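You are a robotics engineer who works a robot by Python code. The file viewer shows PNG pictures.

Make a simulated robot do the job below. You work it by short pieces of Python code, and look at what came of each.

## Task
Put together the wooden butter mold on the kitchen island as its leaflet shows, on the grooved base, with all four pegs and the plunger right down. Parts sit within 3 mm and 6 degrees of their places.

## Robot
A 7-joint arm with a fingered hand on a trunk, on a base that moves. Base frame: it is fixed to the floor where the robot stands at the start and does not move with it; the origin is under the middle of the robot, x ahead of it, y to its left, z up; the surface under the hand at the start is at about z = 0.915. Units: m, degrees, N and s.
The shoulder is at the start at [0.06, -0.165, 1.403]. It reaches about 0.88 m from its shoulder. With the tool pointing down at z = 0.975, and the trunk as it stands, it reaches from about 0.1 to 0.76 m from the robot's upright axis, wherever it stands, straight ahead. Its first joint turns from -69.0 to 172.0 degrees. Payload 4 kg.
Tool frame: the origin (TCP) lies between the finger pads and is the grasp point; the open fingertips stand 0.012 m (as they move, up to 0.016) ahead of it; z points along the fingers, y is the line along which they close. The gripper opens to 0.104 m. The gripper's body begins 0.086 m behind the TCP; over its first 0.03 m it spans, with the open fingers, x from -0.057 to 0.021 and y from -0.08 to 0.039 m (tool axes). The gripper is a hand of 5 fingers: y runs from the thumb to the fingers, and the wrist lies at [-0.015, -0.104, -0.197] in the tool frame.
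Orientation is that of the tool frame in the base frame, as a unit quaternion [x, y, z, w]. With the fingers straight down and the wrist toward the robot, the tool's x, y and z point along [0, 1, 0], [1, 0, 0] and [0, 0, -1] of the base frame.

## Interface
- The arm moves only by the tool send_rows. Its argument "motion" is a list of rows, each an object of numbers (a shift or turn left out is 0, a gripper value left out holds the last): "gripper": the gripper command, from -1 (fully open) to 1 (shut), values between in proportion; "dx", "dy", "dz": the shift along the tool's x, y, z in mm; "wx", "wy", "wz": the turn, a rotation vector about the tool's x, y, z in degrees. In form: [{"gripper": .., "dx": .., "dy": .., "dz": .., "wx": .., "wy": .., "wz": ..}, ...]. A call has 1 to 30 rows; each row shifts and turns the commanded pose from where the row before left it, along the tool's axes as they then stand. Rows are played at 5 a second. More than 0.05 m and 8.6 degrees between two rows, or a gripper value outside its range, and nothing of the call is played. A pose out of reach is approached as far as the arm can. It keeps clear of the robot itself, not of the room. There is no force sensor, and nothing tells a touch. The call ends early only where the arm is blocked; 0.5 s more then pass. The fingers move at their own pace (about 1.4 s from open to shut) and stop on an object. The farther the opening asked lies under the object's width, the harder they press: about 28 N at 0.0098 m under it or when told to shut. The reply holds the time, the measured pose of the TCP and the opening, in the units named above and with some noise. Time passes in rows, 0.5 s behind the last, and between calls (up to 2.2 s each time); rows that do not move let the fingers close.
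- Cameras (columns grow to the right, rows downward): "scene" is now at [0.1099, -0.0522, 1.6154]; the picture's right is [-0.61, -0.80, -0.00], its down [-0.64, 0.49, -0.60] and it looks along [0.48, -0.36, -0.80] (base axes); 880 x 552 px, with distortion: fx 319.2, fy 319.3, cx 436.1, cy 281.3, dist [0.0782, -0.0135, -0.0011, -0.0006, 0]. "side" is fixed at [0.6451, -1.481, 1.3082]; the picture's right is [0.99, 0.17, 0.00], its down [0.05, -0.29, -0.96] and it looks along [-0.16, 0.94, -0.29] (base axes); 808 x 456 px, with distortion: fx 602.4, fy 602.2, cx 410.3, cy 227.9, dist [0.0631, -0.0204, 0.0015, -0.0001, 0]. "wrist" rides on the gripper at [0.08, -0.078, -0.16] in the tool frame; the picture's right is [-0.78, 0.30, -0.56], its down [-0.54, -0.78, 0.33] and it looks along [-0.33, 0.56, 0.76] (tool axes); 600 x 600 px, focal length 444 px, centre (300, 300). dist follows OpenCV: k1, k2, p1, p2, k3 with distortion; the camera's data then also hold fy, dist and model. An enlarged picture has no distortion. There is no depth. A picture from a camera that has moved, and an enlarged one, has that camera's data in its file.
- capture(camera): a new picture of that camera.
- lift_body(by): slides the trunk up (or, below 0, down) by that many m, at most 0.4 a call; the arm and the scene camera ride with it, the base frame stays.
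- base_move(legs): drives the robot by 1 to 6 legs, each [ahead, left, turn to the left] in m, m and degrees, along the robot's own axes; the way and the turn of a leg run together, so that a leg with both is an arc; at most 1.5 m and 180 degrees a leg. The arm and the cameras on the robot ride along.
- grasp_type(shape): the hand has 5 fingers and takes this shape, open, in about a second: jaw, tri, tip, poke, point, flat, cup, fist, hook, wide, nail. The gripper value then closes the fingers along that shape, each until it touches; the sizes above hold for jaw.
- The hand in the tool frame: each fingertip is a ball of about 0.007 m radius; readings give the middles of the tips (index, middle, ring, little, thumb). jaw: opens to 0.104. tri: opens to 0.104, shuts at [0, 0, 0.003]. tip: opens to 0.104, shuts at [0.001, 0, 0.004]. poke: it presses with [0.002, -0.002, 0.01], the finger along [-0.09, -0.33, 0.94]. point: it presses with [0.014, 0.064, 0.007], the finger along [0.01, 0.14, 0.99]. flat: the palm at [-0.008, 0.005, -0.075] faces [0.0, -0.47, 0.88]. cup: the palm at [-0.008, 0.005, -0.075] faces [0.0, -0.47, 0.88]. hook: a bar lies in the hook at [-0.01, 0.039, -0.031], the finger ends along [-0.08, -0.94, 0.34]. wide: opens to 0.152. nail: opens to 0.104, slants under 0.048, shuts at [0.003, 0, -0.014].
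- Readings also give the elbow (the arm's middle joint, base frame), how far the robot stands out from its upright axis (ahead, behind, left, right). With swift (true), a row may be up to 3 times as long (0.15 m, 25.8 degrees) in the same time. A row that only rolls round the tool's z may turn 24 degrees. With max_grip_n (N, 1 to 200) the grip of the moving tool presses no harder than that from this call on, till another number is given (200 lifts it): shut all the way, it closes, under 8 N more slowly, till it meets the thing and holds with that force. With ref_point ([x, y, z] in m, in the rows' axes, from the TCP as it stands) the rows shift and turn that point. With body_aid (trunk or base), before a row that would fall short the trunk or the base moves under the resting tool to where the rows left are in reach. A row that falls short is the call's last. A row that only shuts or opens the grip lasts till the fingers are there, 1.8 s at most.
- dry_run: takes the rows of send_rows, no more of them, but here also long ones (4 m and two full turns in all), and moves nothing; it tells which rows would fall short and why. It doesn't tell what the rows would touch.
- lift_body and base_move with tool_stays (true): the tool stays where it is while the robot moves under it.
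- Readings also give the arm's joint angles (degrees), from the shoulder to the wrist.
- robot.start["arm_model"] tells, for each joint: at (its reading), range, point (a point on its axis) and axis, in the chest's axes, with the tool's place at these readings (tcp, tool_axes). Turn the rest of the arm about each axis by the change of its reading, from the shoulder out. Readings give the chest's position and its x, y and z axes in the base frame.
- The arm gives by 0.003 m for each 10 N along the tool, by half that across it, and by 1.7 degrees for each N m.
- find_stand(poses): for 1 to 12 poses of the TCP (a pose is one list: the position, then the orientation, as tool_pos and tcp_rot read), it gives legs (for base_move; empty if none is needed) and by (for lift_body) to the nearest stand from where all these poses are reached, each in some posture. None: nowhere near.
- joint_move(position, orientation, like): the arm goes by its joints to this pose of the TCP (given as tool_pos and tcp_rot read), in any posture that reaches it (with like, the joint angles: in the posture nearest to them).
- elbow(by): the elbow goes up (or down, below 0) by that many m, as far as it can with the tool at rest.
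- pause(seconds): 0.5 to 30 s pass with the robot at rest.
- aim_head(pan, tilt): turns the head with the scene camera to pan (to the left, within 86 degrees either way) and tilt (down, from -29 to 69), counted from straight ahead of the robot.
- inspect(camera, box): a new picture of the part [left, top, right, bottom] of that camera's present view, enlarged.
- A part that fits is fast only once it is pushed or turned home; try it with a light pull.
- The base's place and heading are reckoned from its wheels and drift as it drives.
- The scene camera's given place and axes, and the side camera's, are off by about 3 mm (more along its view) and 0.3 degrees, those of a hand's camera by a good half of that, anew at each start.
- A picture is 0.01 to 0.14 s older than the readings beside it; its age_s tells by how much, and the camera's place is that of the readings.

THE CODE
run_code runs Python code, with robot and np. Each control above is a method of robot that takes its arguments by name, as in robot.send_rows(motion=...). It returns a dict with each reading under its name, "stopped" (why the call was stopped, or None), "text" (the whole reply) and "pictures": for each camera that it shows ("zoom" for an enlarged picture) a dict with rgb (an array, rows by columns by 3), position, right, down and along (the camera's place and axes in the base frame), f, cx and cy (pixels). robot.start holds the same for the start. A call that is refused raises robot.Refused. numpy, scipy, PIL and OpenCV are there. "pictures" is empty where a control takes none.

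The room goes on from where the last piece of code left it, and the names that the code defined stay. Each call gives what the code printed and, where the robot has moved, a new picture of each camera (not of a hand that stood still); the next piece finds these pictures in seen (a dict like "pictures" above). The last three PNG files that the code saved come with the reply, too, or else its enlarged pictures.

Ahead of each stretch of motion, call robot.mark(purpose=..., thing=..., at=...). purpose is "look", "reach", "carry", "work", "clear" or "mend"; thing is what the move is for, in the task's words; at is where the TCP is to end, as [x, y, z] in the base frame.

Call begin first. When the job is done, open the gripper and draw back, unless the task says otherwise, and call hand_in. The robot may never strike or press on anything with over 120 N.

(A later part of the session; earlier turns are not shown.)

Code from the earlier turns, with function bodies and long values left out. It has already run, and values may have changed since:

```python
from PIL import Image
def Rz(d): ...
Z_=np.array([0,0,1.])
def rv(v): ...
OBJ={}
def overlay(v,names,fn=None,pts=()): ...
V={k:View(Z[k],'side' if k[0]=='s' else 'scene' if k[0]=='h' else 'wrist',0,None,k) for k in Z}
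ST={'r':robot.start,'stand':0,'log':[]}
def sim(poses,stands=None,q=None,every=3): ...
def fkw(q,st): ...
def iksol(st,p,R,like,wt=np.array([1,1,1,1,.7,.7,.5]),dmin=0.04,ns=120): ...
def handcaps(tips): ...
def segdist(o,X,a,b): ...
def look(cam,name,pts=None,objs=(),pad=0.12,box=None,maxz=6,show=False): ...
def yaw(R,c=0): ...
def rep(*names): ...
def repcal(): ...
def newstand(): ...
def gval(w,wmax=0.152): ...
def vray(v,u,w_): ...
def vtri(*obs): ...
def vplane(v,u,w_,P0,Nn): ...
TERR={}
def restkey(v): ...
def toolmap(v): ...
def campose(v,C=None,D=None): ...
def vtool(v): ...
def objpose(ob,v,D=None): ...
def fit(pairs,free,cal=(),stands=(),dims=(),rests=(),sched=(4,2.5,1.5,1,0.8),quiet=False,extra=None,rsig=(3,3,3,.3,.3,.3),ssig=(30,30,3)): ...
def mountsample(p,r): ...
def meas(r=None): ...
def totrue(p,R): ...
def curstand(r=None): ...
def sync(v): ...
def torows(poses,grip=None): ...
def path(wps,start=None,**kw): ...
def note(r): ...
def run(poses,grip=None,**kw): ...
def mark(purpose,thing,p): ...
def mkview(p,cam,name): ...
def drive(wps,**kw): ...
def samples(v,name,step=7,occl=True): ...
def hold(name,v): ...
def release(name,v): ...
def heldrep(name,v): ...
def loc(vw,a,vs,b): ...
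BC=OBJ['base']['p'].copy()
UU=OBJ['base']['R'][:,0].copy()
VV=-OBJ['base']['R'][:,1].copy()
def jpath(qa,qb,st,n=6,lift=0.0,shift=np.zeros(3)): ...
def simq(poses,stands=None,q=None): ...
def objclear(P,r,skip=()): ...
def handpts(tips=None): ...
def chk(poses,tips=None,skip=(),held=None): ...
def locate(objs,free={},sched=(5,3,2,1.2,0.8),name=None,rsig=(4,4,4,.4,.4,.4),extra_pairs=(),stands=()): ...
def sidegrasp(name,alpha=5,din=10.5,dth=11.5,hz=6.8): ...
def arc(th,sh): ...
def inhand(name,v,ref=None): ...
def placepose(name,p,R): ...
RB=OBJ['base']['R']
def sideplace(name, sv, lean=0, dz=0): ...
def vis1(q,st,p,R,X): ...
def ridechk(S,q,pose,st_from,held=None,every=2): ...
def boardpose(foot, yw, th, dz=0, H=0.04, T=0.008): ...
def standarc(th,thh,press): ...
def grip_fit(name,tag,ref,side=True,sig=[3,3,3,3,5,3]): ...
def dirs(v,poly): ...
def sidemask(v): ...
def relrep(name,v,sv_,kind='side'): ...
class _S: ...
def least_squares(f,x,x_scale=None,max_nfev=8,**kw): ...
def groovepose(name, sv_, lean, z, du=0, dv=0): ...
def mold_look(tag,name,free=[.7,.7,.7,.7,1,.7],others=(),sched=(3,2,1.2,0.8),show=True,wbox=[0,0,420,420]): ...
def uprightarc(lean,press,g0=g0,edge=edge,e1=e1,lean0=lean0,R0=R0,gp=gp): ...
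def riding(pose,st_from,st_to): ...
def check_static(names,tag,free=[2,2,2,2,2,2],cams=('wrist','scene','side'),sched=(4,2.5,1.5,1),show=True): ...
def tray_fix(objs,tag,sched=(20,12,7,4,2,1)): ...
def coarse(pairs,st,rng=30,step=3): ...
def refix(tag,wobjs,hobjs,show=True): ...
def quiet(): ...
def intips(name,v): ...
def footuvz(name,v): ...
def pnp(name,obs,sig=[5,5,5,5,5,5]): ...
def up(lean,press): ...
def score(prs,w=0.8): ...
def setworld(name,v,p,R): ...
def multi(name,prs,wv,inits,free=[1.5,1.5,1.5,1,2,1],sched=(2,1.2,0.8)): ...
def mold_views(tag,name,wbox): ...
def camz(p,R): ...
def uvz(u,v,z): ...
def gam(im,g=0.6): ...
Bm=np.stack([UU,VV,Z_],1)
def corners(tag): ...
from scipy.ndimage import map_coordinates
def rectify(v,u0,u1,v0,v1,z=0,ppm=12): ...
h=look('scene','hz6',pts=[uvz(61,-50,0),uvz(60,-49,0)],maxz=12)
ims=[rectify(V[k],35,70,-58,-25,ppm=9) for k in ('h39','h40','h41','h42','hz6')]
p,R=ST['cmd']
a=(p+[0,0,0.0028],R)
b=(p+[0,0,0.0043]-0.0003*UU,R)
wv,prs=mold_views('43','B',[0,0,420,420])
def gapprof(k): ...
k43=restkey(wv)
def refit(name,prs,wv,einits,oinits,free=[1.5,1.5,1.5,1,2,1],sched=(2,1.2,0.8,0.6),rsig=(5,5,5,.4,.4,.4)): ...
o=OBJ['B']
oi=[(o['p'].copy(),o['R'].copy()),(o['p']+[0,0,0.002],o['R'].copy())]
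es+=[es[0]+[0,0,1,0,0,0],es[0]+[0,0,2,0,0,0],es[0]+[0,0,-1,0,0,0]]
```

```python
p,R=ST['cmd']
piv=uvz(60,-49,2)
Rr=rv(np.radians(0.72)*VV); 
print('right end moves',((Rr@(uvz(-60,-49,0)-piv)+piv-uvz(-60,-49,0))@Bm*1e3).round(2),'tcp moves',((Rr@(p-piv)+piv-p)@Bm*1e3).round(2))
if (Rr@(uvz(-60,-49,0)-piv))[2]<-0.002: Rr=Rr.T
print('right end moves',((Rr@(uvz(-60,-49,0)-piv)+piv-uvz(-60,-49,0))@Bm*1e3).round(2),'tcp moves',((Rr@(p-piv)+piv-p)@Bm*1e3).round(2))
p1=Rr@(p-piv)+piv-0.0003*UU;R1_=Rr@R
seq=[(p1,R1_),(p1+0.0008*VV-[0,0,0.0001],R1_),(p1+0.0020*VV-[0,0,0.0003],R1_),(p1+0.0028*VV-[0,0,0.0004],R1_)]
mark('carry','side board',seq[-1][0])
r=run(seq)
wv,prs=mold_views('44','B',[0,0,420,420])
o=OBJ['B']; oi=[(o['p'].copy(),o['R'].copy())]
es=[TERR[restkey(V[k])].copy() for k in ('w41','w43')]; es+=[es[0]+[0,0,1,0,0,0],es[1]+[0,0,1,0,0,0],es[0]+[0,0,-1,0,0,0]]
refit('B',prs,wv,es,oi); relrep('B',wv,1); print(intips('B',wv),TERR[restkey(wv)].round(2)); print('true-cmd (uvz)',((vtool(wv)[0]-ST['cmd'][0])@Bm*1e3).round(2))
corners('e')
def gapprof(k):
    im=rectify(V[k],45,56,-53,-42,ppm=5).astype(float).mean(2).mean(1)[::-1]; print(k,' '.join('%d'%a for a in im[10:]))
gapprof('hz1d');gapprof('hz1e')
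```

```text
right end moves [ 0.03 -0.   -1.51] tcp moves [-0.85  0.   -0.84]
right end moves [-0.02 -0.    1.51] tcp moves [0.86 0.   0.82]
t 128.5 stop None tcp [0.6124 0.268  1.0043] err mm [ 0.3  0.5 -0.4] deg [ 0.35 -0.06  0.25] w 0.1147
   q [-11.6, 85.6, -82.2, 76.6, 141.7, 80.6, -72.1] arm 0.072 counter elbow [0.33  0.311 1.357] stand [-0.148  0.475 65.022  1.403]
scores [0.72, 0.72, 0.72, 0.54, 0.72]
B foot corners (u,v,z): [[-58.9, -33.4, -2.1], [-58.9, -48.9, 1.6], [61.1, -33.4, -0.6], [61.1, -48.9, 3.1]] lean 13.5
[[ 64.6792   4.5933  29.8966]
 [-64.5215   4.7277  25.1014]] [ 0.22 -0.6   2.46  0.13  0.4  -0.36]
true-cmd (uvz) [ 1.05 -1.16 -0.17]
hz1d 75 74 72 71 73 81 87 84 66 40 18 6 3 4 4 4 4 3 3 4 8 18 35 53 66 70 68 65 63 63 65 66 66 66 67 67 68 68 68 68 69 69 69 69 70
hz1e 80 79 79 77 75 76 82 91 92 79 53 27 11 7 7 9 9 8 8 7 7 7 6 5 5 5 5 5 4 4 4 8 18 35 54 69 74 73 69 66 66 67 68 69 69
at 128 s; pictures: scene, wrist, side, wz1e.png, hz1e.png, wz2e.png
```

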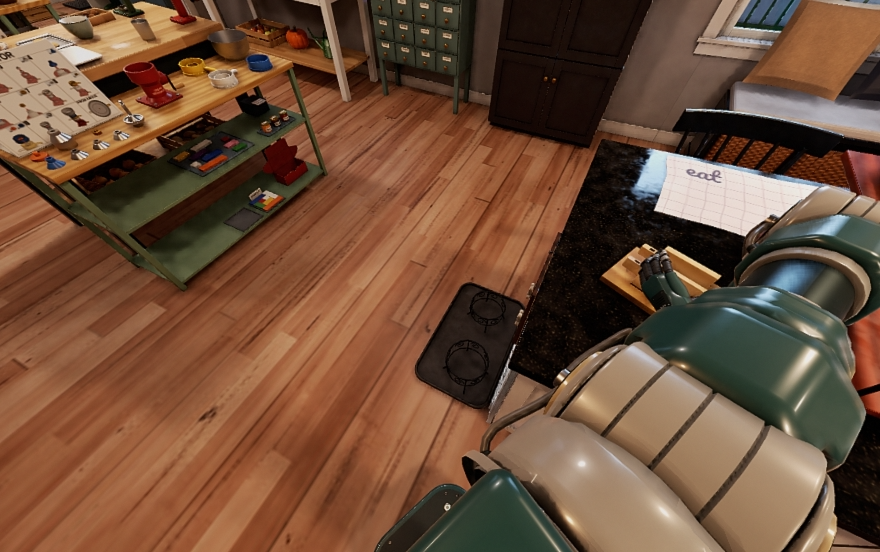

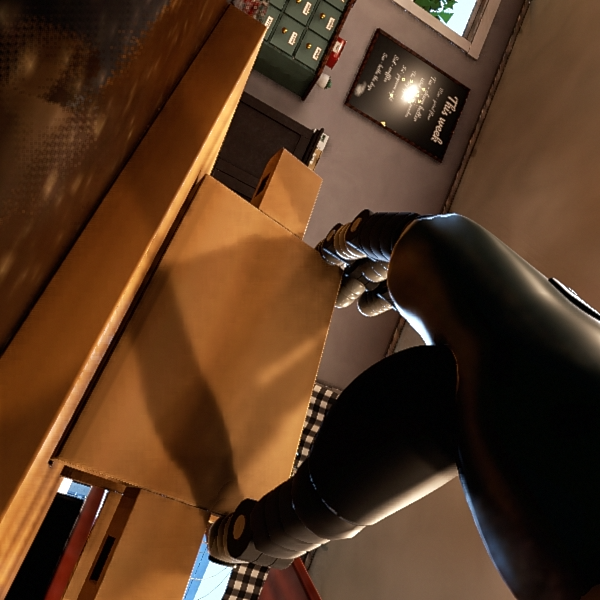

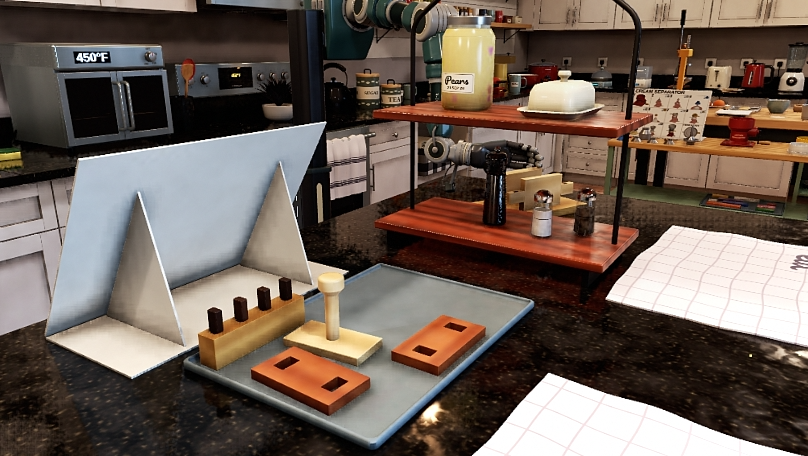

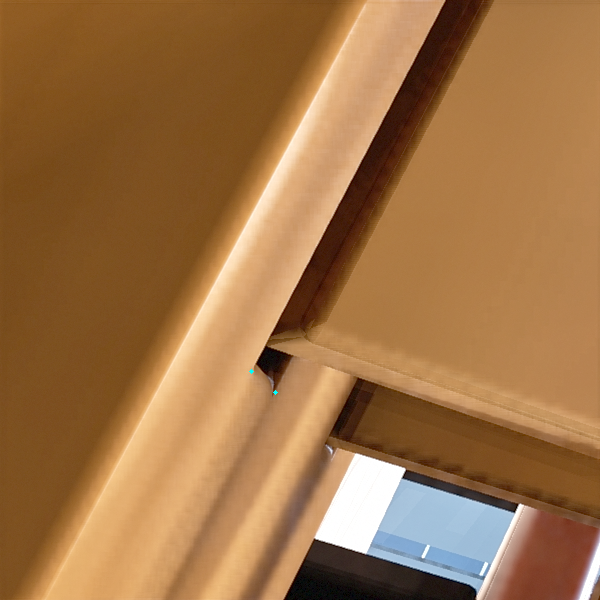

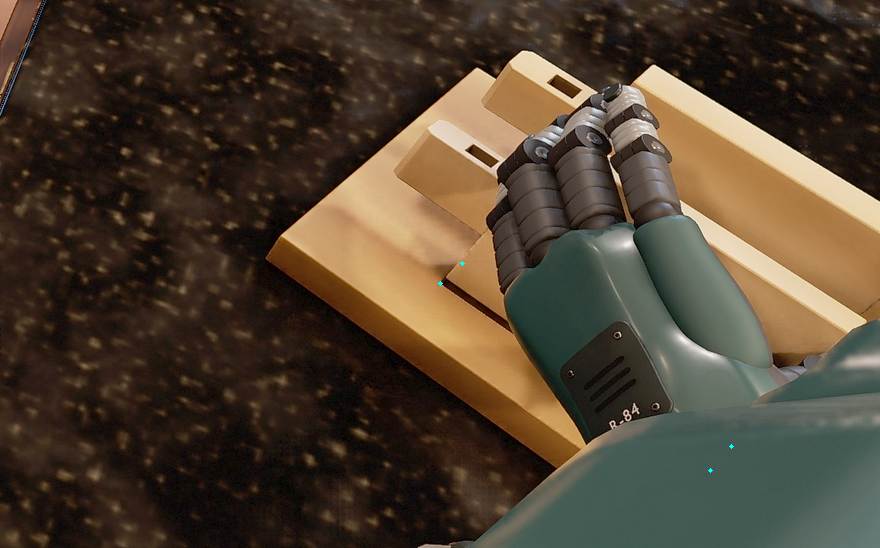

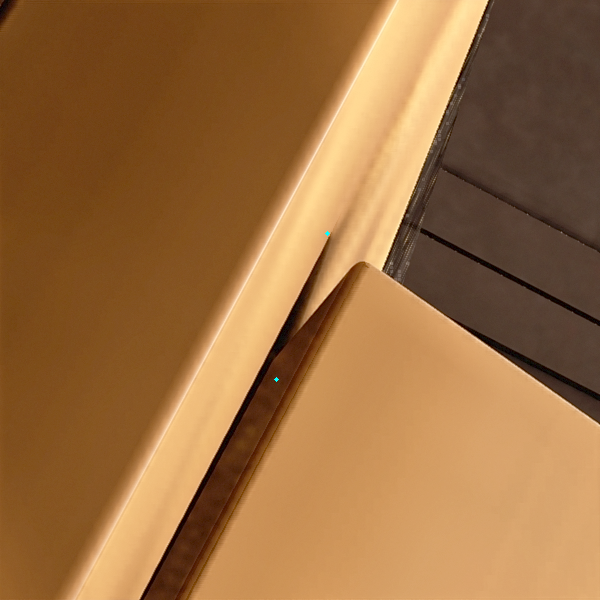

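```python
h=look('scene','hz7',pts=[uvz(61,-50,0),uvz(60,-49,0)],maxz=6)
c=h.pr(uvz(61,-48,0),*campose(h)); x0,y0=int(c[0])-25,int(c[1])-25
Image.fromarray(gam(h.rgb[y0:y0+50,x0:x0+50])).resize((800,800),Image.BICUBIC).save('c1.png'); print(x0,y0,c)
w=V['wz2e']; Image.fromarray(gam(w.rgb[200:400,240:440])).resize((800,800),Image.BICUBIC).save('c2.png')
print('wrist cam uvz',((campose(w)[0]-BC)@Bm*1e3).round(1),'head',((campose(h)[0]-BC)@Bm*1e3).round(1),w.f,h.f)
```

```text
427 251 [452.0384 276.5245]
wrist cam uvz [ -66.3 -200.8   13.7] head [  -8.4 -748.9  681.7] 2666.6 1925.1
at 128 s; pictures: c1.png, c2.png
```

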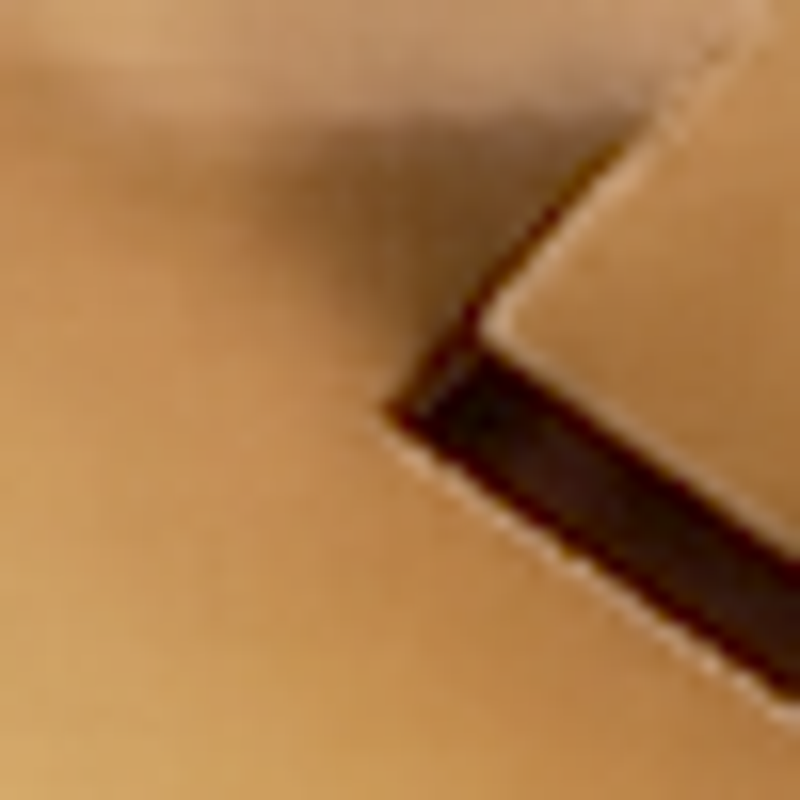

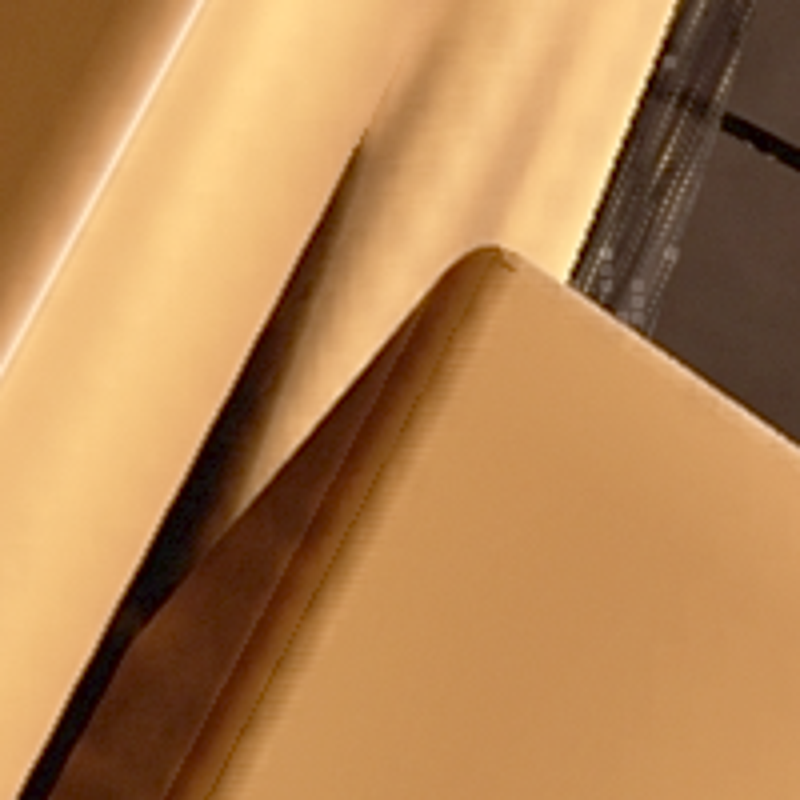

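```python
p,R=ST['cmd']; e0=uvz(0,-32,-1.8)
def stp(dl,dv,dz,du=0,roll=0):
    Rr=rv(np.radians(dl)*UU)@rv(np.radians(roll)*VV); return e0+Rr@(p-e0)+(dv*VV+du*UU)/1e3+[0,0,dz/1e3],Rr@R
print(((rv(np.radians(-1)*UU)@Z_)@Bm).round(3),((rv(np.radians(1)*VV)@UU)@Bm).round(3))
sg=-1 if (rv(np.radians(1)*UU)@Z_)@VV>0 else 1
sr=-1 if (rv(np.radians(1)*VV)@UU)[2]>0 else 1
seq=[stp(sg*0.3,0.8,-0.5,-0.2,sr*0.15),stp(sg*0.6,1.0,-1.6,-0.3,sr*0.3),stp(sg*0.9,0.9,-2.9,-0.3,sr*0.4),stp(sg*1.2,0.6,-4.3,-0.3,sr*0.45)]
print([round(camz(*s),4) for s in seq])
mark('carry','side board',seq[-1][0])
r=run(seq)
wv,prs=mold_views('45','B',[0,0,420,420])
o=OBJ['B']; oi=[(o['p'].copy(),o['R'].copy())]
es=[TERR[restkey(V[k])].copy() for k in ('w41','w44')]; es+=[es[0]+[0,0,1,0,0,0],es[1]+[0,0,1,0,0,0],es[0]+[0,0,-1,0,0,0]]
refit('B',prs,wv,es,oi); relrep('B',wv,1); print(intips('B',wv),TERR[restkey(wv)].round(2)); print('true-cmd (uvz)',((vtool(wv)[0]-ST['cmd'][0])@Bm*1e3).round(2))
corners('f'); gapprof('hz1f')
```

```text
[ 0.    -0.017  1.   ] [ 1.    -0.     0.017]
[np.float64(0.0315), np.float64(0.0297), np.float64(0.0276), np.float64(0.0254)]
t 129.6 stop None tcp [0.6113 0.2705 1.0003] err mm [-0.   2.4 -0.2] deg [0.14 0.03 0.35] w 0.1143
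   q [-11.4, 84.4, -82.1, 75.5, 141.6, 81.0, -73.6] arm 0.065 counter elbow [0.329 0.31  1.35 ] stand [-0.148  0.475 65.022  1.403]
scores [0.7, 0.7, 0.7, 0.7, 0.59]
B foot corners (u,v,z): [[-58.9, -33.7, -4.5], [-58.9, -49.3, -0.8], [61.1, -33.8, -4.8], [61.1, -49.4, -1.1]] lean 13.4
[[ 65.435    3.6387  30.1558]
 [-64.7358   4.2565  25.3147]] [ 1.74 -2.14  3.01  0.09  0.4  -0.19]
true-cmd (uvz) [ 1.83 -0.23  0.54]
hz1f 80 79 79 78 77 77 81 85 82 71 53 39 34 38 45 49 50 50 51 53 55 56 57 58 59 60 61 61 61 62 62 62 63 64 64 65 66 66 67 67 68 68 69 70 70
at 130 s; pictures: scene, wrist, side, wz1f.png, hz1f.png, wz2f.png
```

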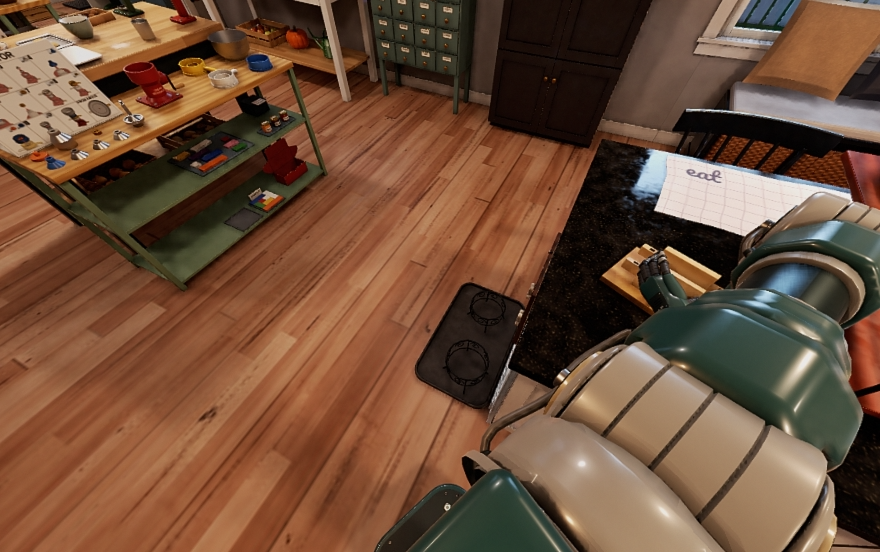

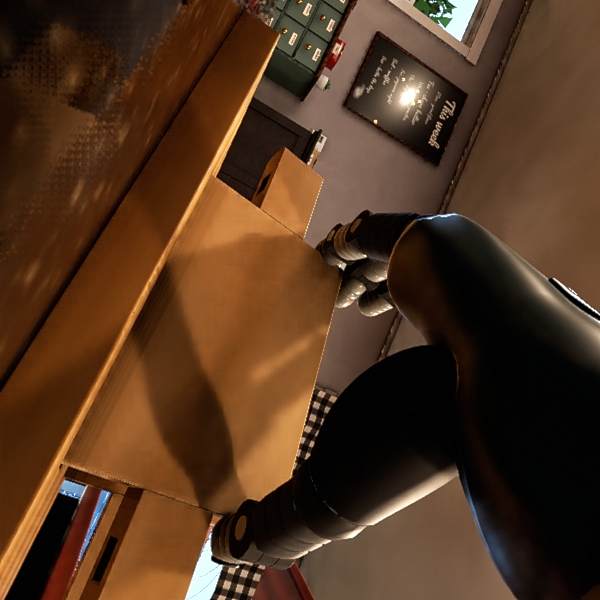

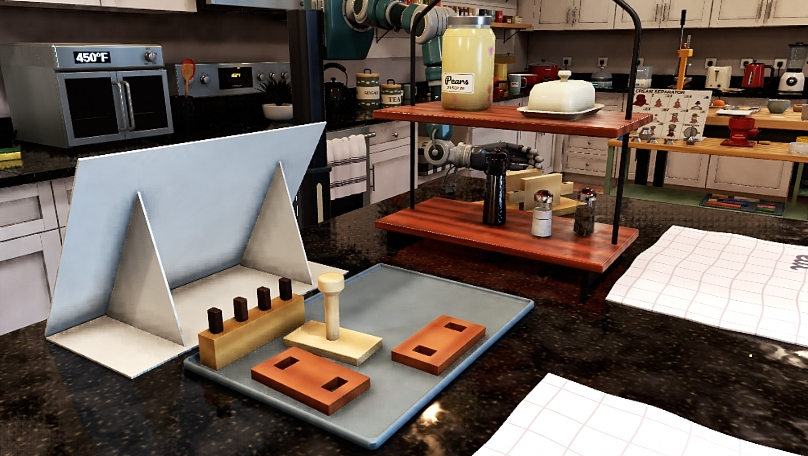

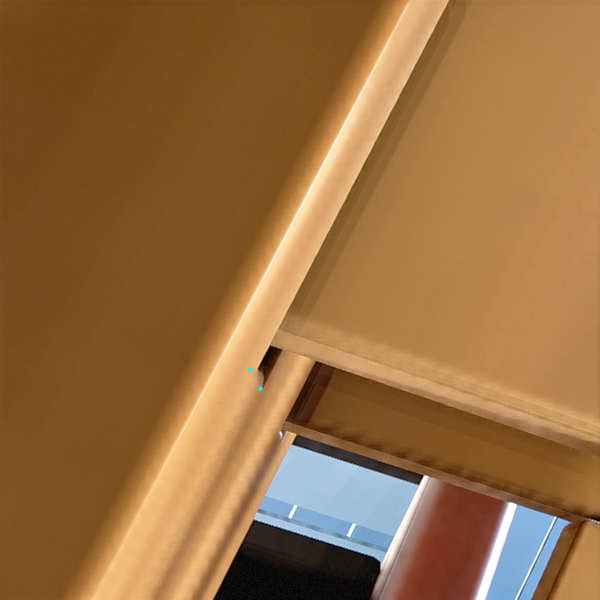

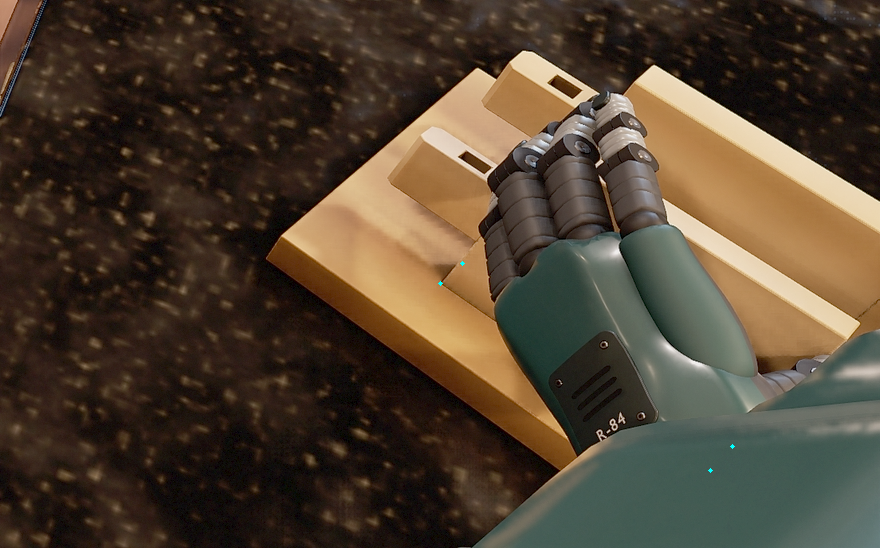

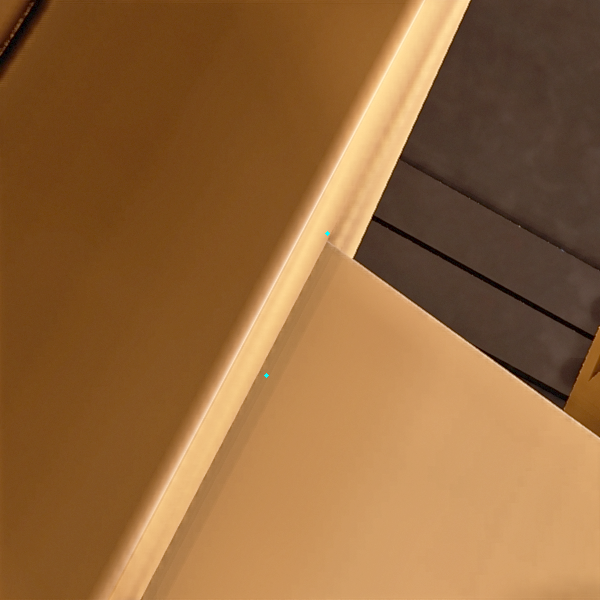

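```python
p,R=ST['cmd']; tips=np.array(ST['r']['fingertips']); gp_=(tips[0]+tips[4])/2
tp,tR=vtool(wv); g_=tp+tR@gp_; e_=uvz(1,-33.5,-4.8); l0=13.4
print('grip rel edge',((g_-e_)@Bm*1e3).round(1))
def upB(lean,press,du):
    d=rv(np.radians(l0-lean)*UU)@(g_-e_)-(g_-e_); return p+d-[0,0,press/1e3]+du/1e3*UU,R
seq=[upB(13.0,0.6,-0.3),upB(11.3,0.8,-0.6),upB(9,0.9,-0.8),upB(6.5,0.9,-0.8),upB(4,0.9,-0.8),upB(1.8,0.9,-0.8),upB(0.2,0.9,-0.8)]
print([((s[0]-p)@Bm*1e3).round(1).tolist() for s in seq],camz(*seq[-1]))
mark('work','side board',seq[-1][0])
r=run(seq,max_grip_n=10)
o=OBJ['B']; 
wv,prs=mold_views('46','B',[0,0,420,420])
setworld('B',wv,uvz(0.4,-40.3,35),RB if o['R'][1,0]>0 else RB@Rz(180))
oi=[(o['p'].copy(),o['R'].copy())]
es=[TERR[restkey(V[k])].copy() for k in ('w41','w45')]; es+=[es[0]+[0,0,1,0,0,0],es[1]+[0,0,1,0,0,0],es[0]+[0,0,-1,0,0,0]]
refit('B',prs,wv,es,oi,sched=(3,2,1.2,0.8)); relrep('B',wv,1); print(intips('B',wv),TERR[restkey(wv)].round(2)); print('true-cmd (uvz)',((vtool(wv)[0]-ST['cmd'][0])@Bm*1e3).round(2))
for v in (V['w46'],V['h46'],V['s46']): overlay(v,['B','base','A'],v.name+'.png')
```

```text
grip rel edge [ 0.6  3.8 68.8]
[[-0.3, 0.5, -0.6], [-0.6, 2.5, -1.0], [-0.8, 5.3, -1.4], [-0.8, 8.2, -1.9], [-0.8, 11.2, -2.5], [-0.8, 13.8, -3.1], [-0.8, 15.6, -3.6]] 0.021773028428675123
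t 131.4 stop None tcp [0.6263 0.2636 0.9978] err mm [0.9 2.3 0.9] deg [0.33 0.01 0.36] w 0.1171
   q [-11.3, 83.1, -81.8, 71.1, 141.1, 78.5, -71.6] arm 0.061 counter elbow [0.327 0.309 1.343] stand [-0.148  0.475 65.022  1.403]
scores [0.37, 0.44, 0.44, 0.44, 0.37]
B foot corners (u,v,z): [[-60.2, -31.9, -4.4], [-60.2, -47.9, -4.2], [59.7, -31.7, -2.6], [59.8, -47.7, -2.5]] lean 0.6
[[ 66.546  -25.4966  26.4836]
 [-63.7698 -25.6068  24.2472]] [ 1.74 -2.39  2.04  0.21  0.46 -0.03]
true-cmd (uvz) [1.9  0.78 0.8 ]
at 131 s; pictures: scene, wrist, side, w46.png, h46.png, s46.png
```

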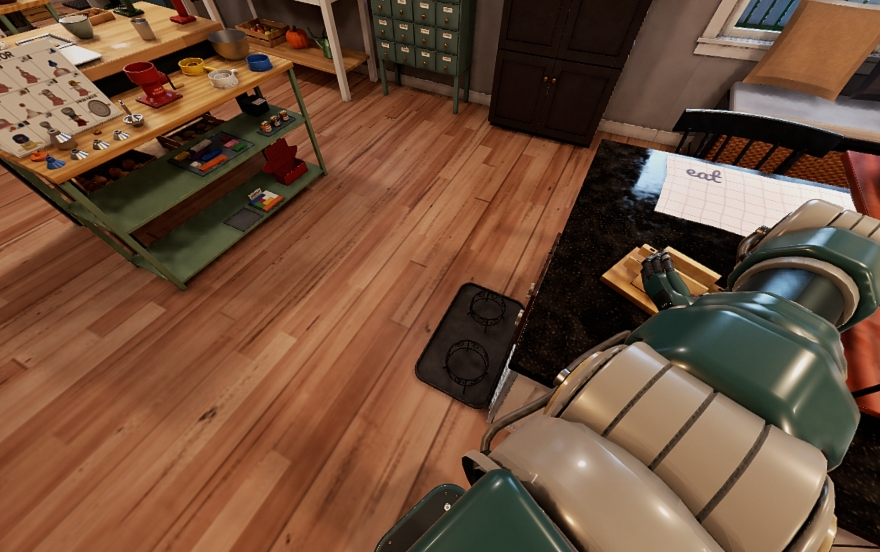

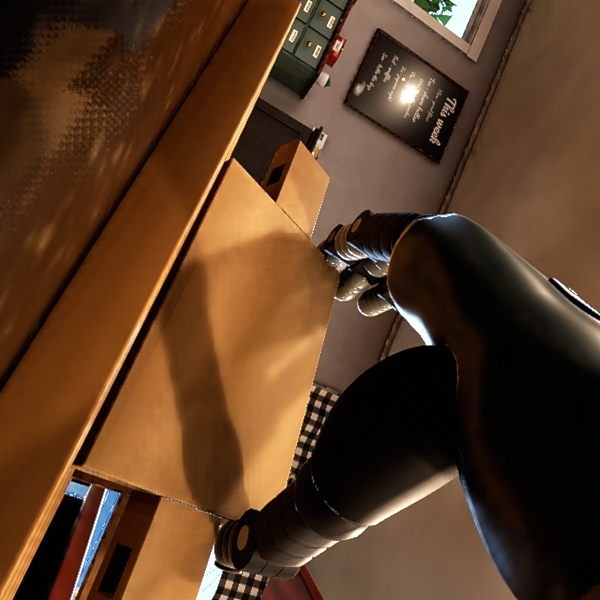

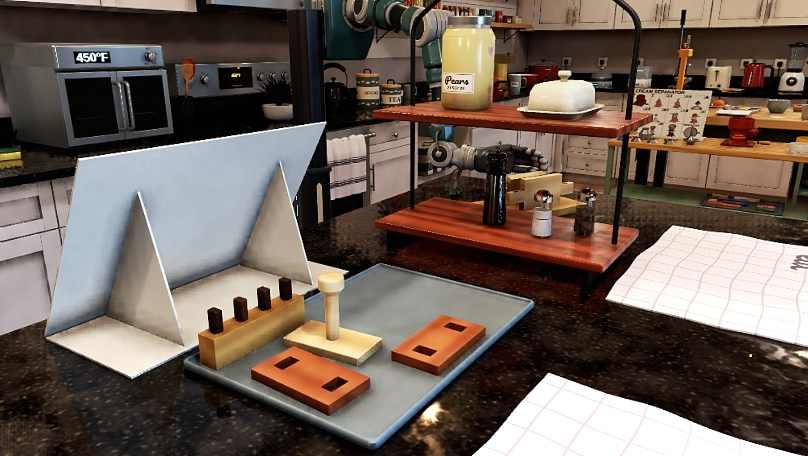

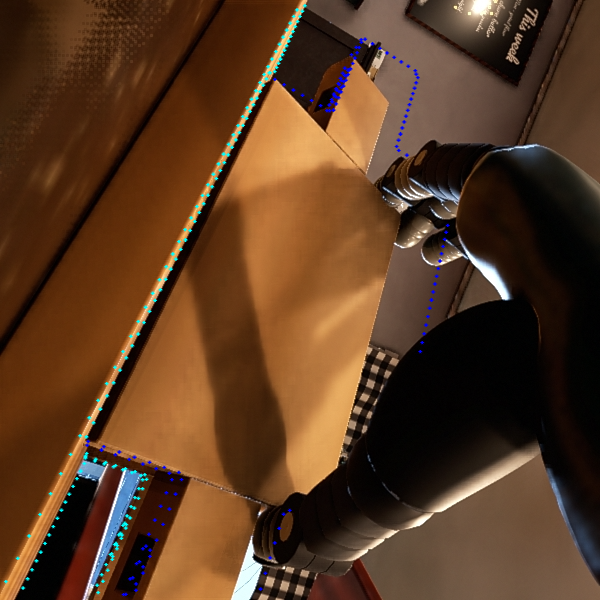

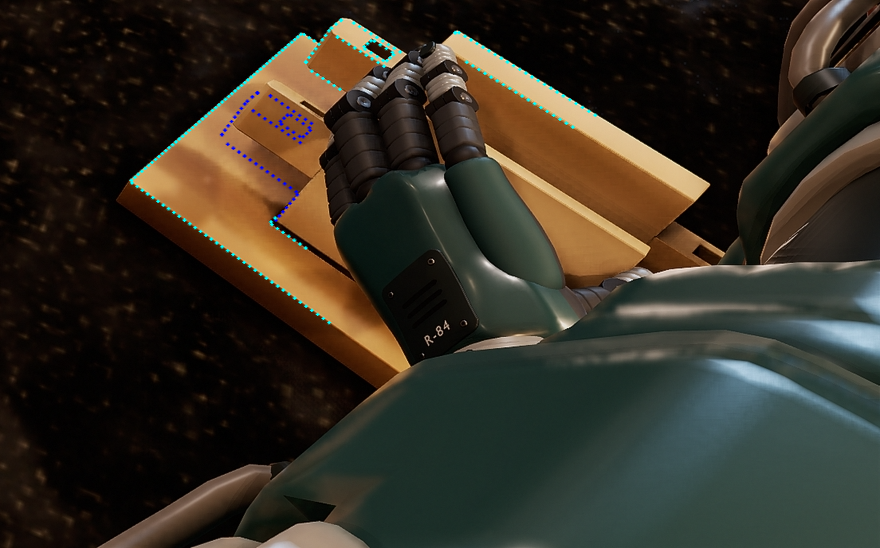

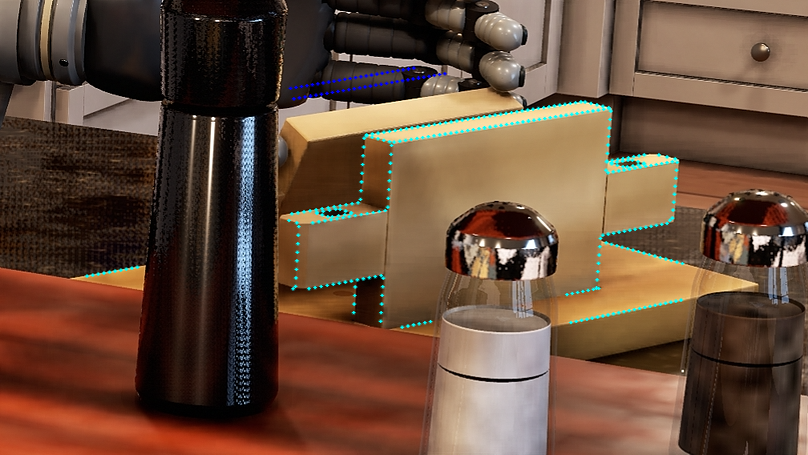

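```python
o=OBJ['B']
def leanpose(l,ev,ez,u=0.6):
    Rr=rv(np.radians(-l)*UU); R=RB if o['R'][1,0]>0 else RB@Rz(180)
    return uvz(u,ev,ez)+Rr@(np.array([0,0,0.04])-0.008*VV),Rr@R
print((leanpose(20,0,0)[1][:,2]@Bm).round(3))
oi=[]
for l in (25,27,29):
    setworld('B',wv,*leanpose(l,-34.2,-4.8)); oi.append((o['p'].copy(),o['R'].copy()))
es=[TERR[restkey(V[k])].copy() for k in ('w45','w46')]
refit('B',prs,wv,es,oi,sched=(3,2,1.2,0.8)); relrep('B',wv,1); print(intips('B',wv),TERR[restkey(wv)].round(2)); print('true-cmd (uvz)',((vtool(wv)[0]-ST['cmd'][0])@Bm*1e3).round(2))
for v in (V['w46'],V['h46'],V['s46']): overlay(v,['B','base','A'],v.name+'.png')
print(((groovepose('B',-1,10,0)[1]@o['R'])[:,2]@Bm).round(3))
```

```text
[ 0.    -0.342  0.94 ]
scores [0.38, 0.38, 0.37, 0.36, 0.38, 0.36]
B foot corners (u,v,z): [[-60.0, -34.7, -4.0], [-60.0, -48.9, -11.4], [60.0, -34.8, -4.4], [60.0, -49.0, -11.7]] lean -27.4
[[ 65.9899 -57.9797  11.1654]
 [-64.2845 -56.093    7.6647]] [ 1.7  -1.33  2.64 -0.15  0.21  0.02]
true-cmd (uvz) [2.85 0.33 1.4 ]
[-0.     0.174  0.985]
at 131 s; pictures: w46.png, h46.png, s46.png
```

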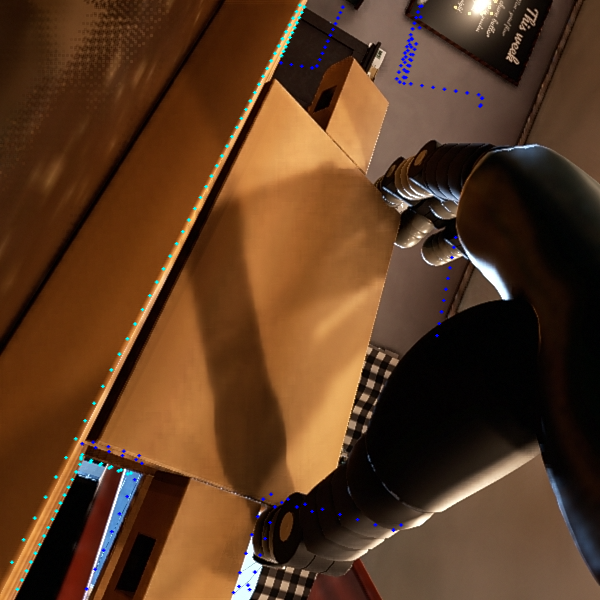

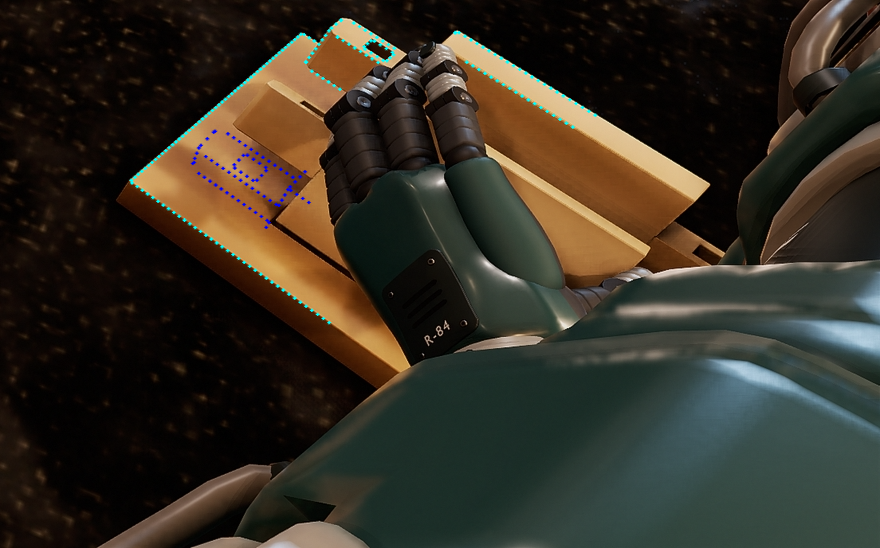

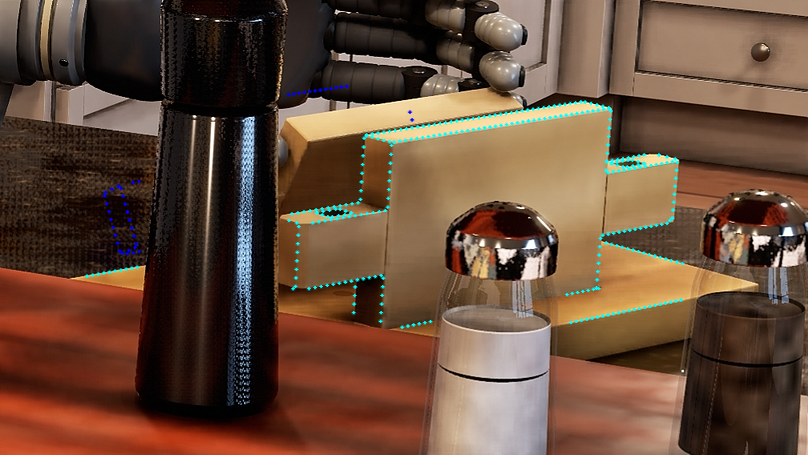

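```python
def RL_(deg): return rv(np.radians(deg)*UU)      # +deg: top leans to +v
assert (RL_(10)@Z_)@VV>0
def leanpose(l,ev,ez,u=0.6):
    R=RB if OBJ['B']['R'][1,0]>0 else RB@Rz(180)
    return uvz(u,ev,ez)+RL_(l)@(np.array([0,0,0.04])-0.008*VV),RL_(l)@R
oi=[]
TERR[restkey(wv)]=TERR[restkey(V['w45'])].copy()
for l in (25,27,29):
    setworld('B',wv,*leanpose(l,-34.2,-4.8)); oi.append((o['p'].copy(),o['R'].copy()))
es=[TERR[restkey(V['w45'])].copy(),np.array([1.74,-2.39,2.04,0.21,0.46,-0.03])]
refit('B',prs,wv,es,oi,sched=(3,2,1.2,0.8)); relrep('B',wv,1); print(intips('B',wv),TERR[restkey(wv)].round(2)); print('true-cmd (uvz)',((vtool(wv)[0]-ST['cmd'][0])@Bm*1e3).round(2))
for v in (V['w46'],V['h46'],V['s46']): overlay(v,['B','base','A'],v.name+'.png')
```

```text
scores [0.54, 0.67, 0.68, 0.63, 0.63, 0.63]
B foot corners (u,v,z): [[-60.2, -34.3, -4.5], [-60.2, -48.6, 2.7], [59.8, -34.4, -4.6], [59.8, -48.7, 2.7]] lean 26.9
[[ 65.3097   4.7735  30.2586]
 [-64.9576   3.6217  26.22  ]] [ 0.86 -2.15  2.23  0.12  0.33 -0.29]
true-cmd (uvz) [ 1.78 -0.12  0.99]
at 131 s; pictures: w46.png, h46.png, s46.png
```

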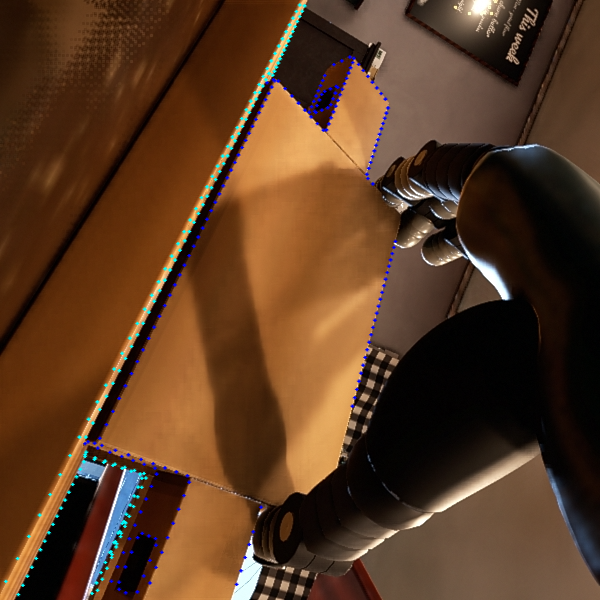

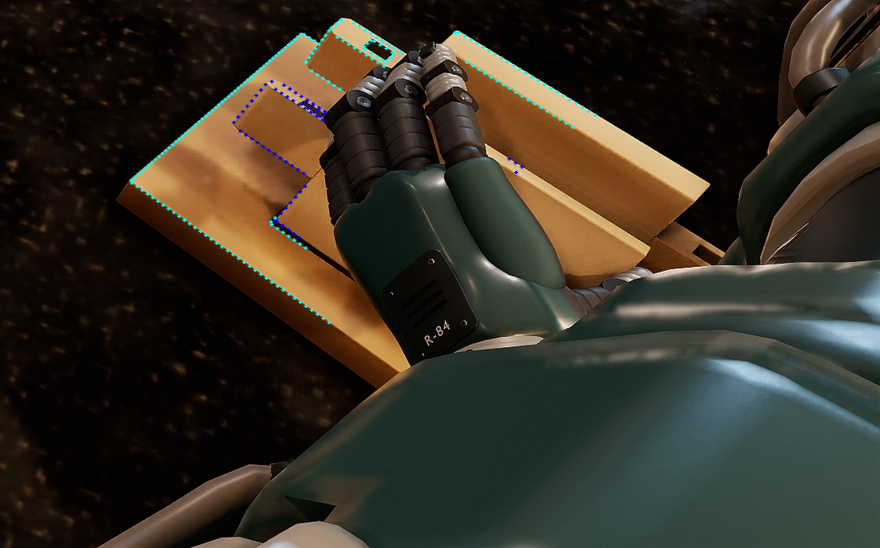

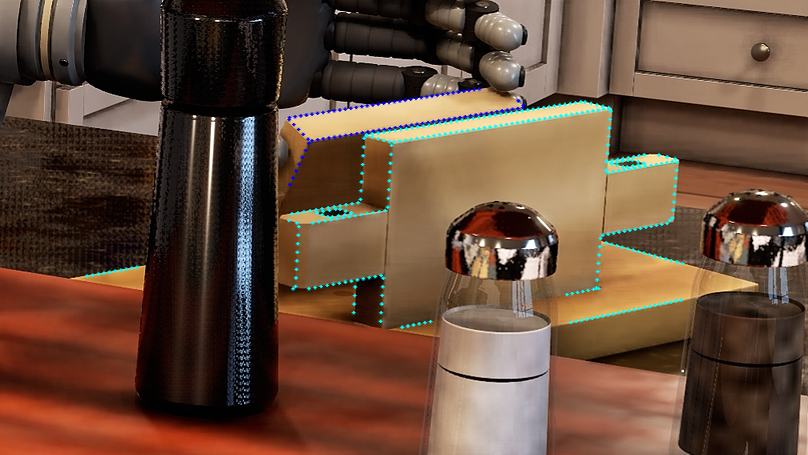

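```python
p,R=ST['cmd']; tips=np.array(ST['r']['fingertips']); tp,tR=vtool(wv)
ti,tt=tp+tR@tips[0],tp+tR@tips[4]; ax_=(ti-tt)/np.linalg.norm(ti-tt); g_=(ti+tt)/2; e_=uvz(0,-34.3,-4.8)
off=p-tp
def ph1(dl,dh):
    S_=rv(np.radians(dh-dl)*ax_); Rn=RL_(dl)@S_; gn=e_+RL_(dl)@(g_-e_)
    return gn+Rn@(tp-g_)+off, Rn@R
seq=[ph1(-7.2*s,16.5*s) for s in (0.07,0.2,0.38,0.57,0.76,0.91,1)]
print('tcp moves',[((s[0]-p)@Bm*1e3).round(1).tolist() for s in seq[::3]],'camz',[round(camz(*s),3) for s in seq])
assert (seq[-1][0]-p)@VV<0 and camz(*seq[-1])>0.06
chk(seq,skip=('base',)); sim(seq,every=6)
mark('mend','side board',seq[-1][0])
r=run(seq)
wv,prs=mold_views('47','B',[0,0,420,420])
oi=[]
for l in (19,21):
    setworld('B',wv,*leanpose(l,-34.2,-4.8)); oi.append((o['p'].copy(),o['R'].copy()))
es=[TERR[restkey(V[k])].copy() for k in ('w45','w46','w41')]
refit('B',prs,wv,es,oi,sched=(3,2,1.2,0.8)); relrep('B',wv,1); print(intips('B',wv),TERR[restkey(wv)].round(2)); print('true-cmd (uvz)',((vtool(wv)[0]-ST['cmd'][0])@Bm*1e3).round(2))
for v in (V['w47'],V['h47'],V['s47']): overlay(v,['B','base','A'],v.name+'.png')
```

```text
tcp moves [[0.0, -0.5, 0.1], [0.0, -4.5, 0.9], [0.0, -8.0, 1.3]] camz [np.float64(0.025), np.float64(0.032), np.float64(0.042), np.float64(0.052), np.float64(0.062), np.float64(0.07), np.float64(0.075)]
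0:counter3 1:counter10 2:counter20 3:counter31 4:A34 5:A35 6:A35
0 [0.625 0.261 0.997] [-12  83 -82  69 141  76 -69] e0.000 arm 0.065 counter hand 0.137 shelfL [0.33 0.31 1.34]
6 [0.618 0.264 0.998] [-13  92 -83  76 136  65 -56] e0.000 arm 0.117 counter hand 0.128 shelfU [0.34 0.32 1.39]
t 133.1 stop None tcp [0.6189 0.2664 0.9981] err mm [ 0.8  2.  -0.1] deg [ 0.35 -0.18 -0.11] w 0.1165
   q [-12.9, 92.2, -82.8, 79.1, 137.1, 66.8, -58.5] arm 0.117 counter elbow [0.336 0.317 1.395] stand [-0.148  0.475 65.122  1.403]
scores [0.67, 0.67, 0.68, 0.68, 0.67, 0.67]
B foot corners (u,v,z): [[-60.2, -36.9, -4.3], [-60.1, -51.7, 1.7], [59.8, -35.8, -4.3], [59.9, -50.7, 1.7]] lean 22.0
[[ 65.6396   4.8562  27.4192]
 [-65.0249   4.5809  25.4585]] [ 0.46 -1.63  2.91 -0.06  0.37 -0.42]
true-cmd (uvz) [ 1.78 -0.69  0.63]
at 133 s; pictures: scene, wrist, side, w47.png, h47.png, s47.png
```

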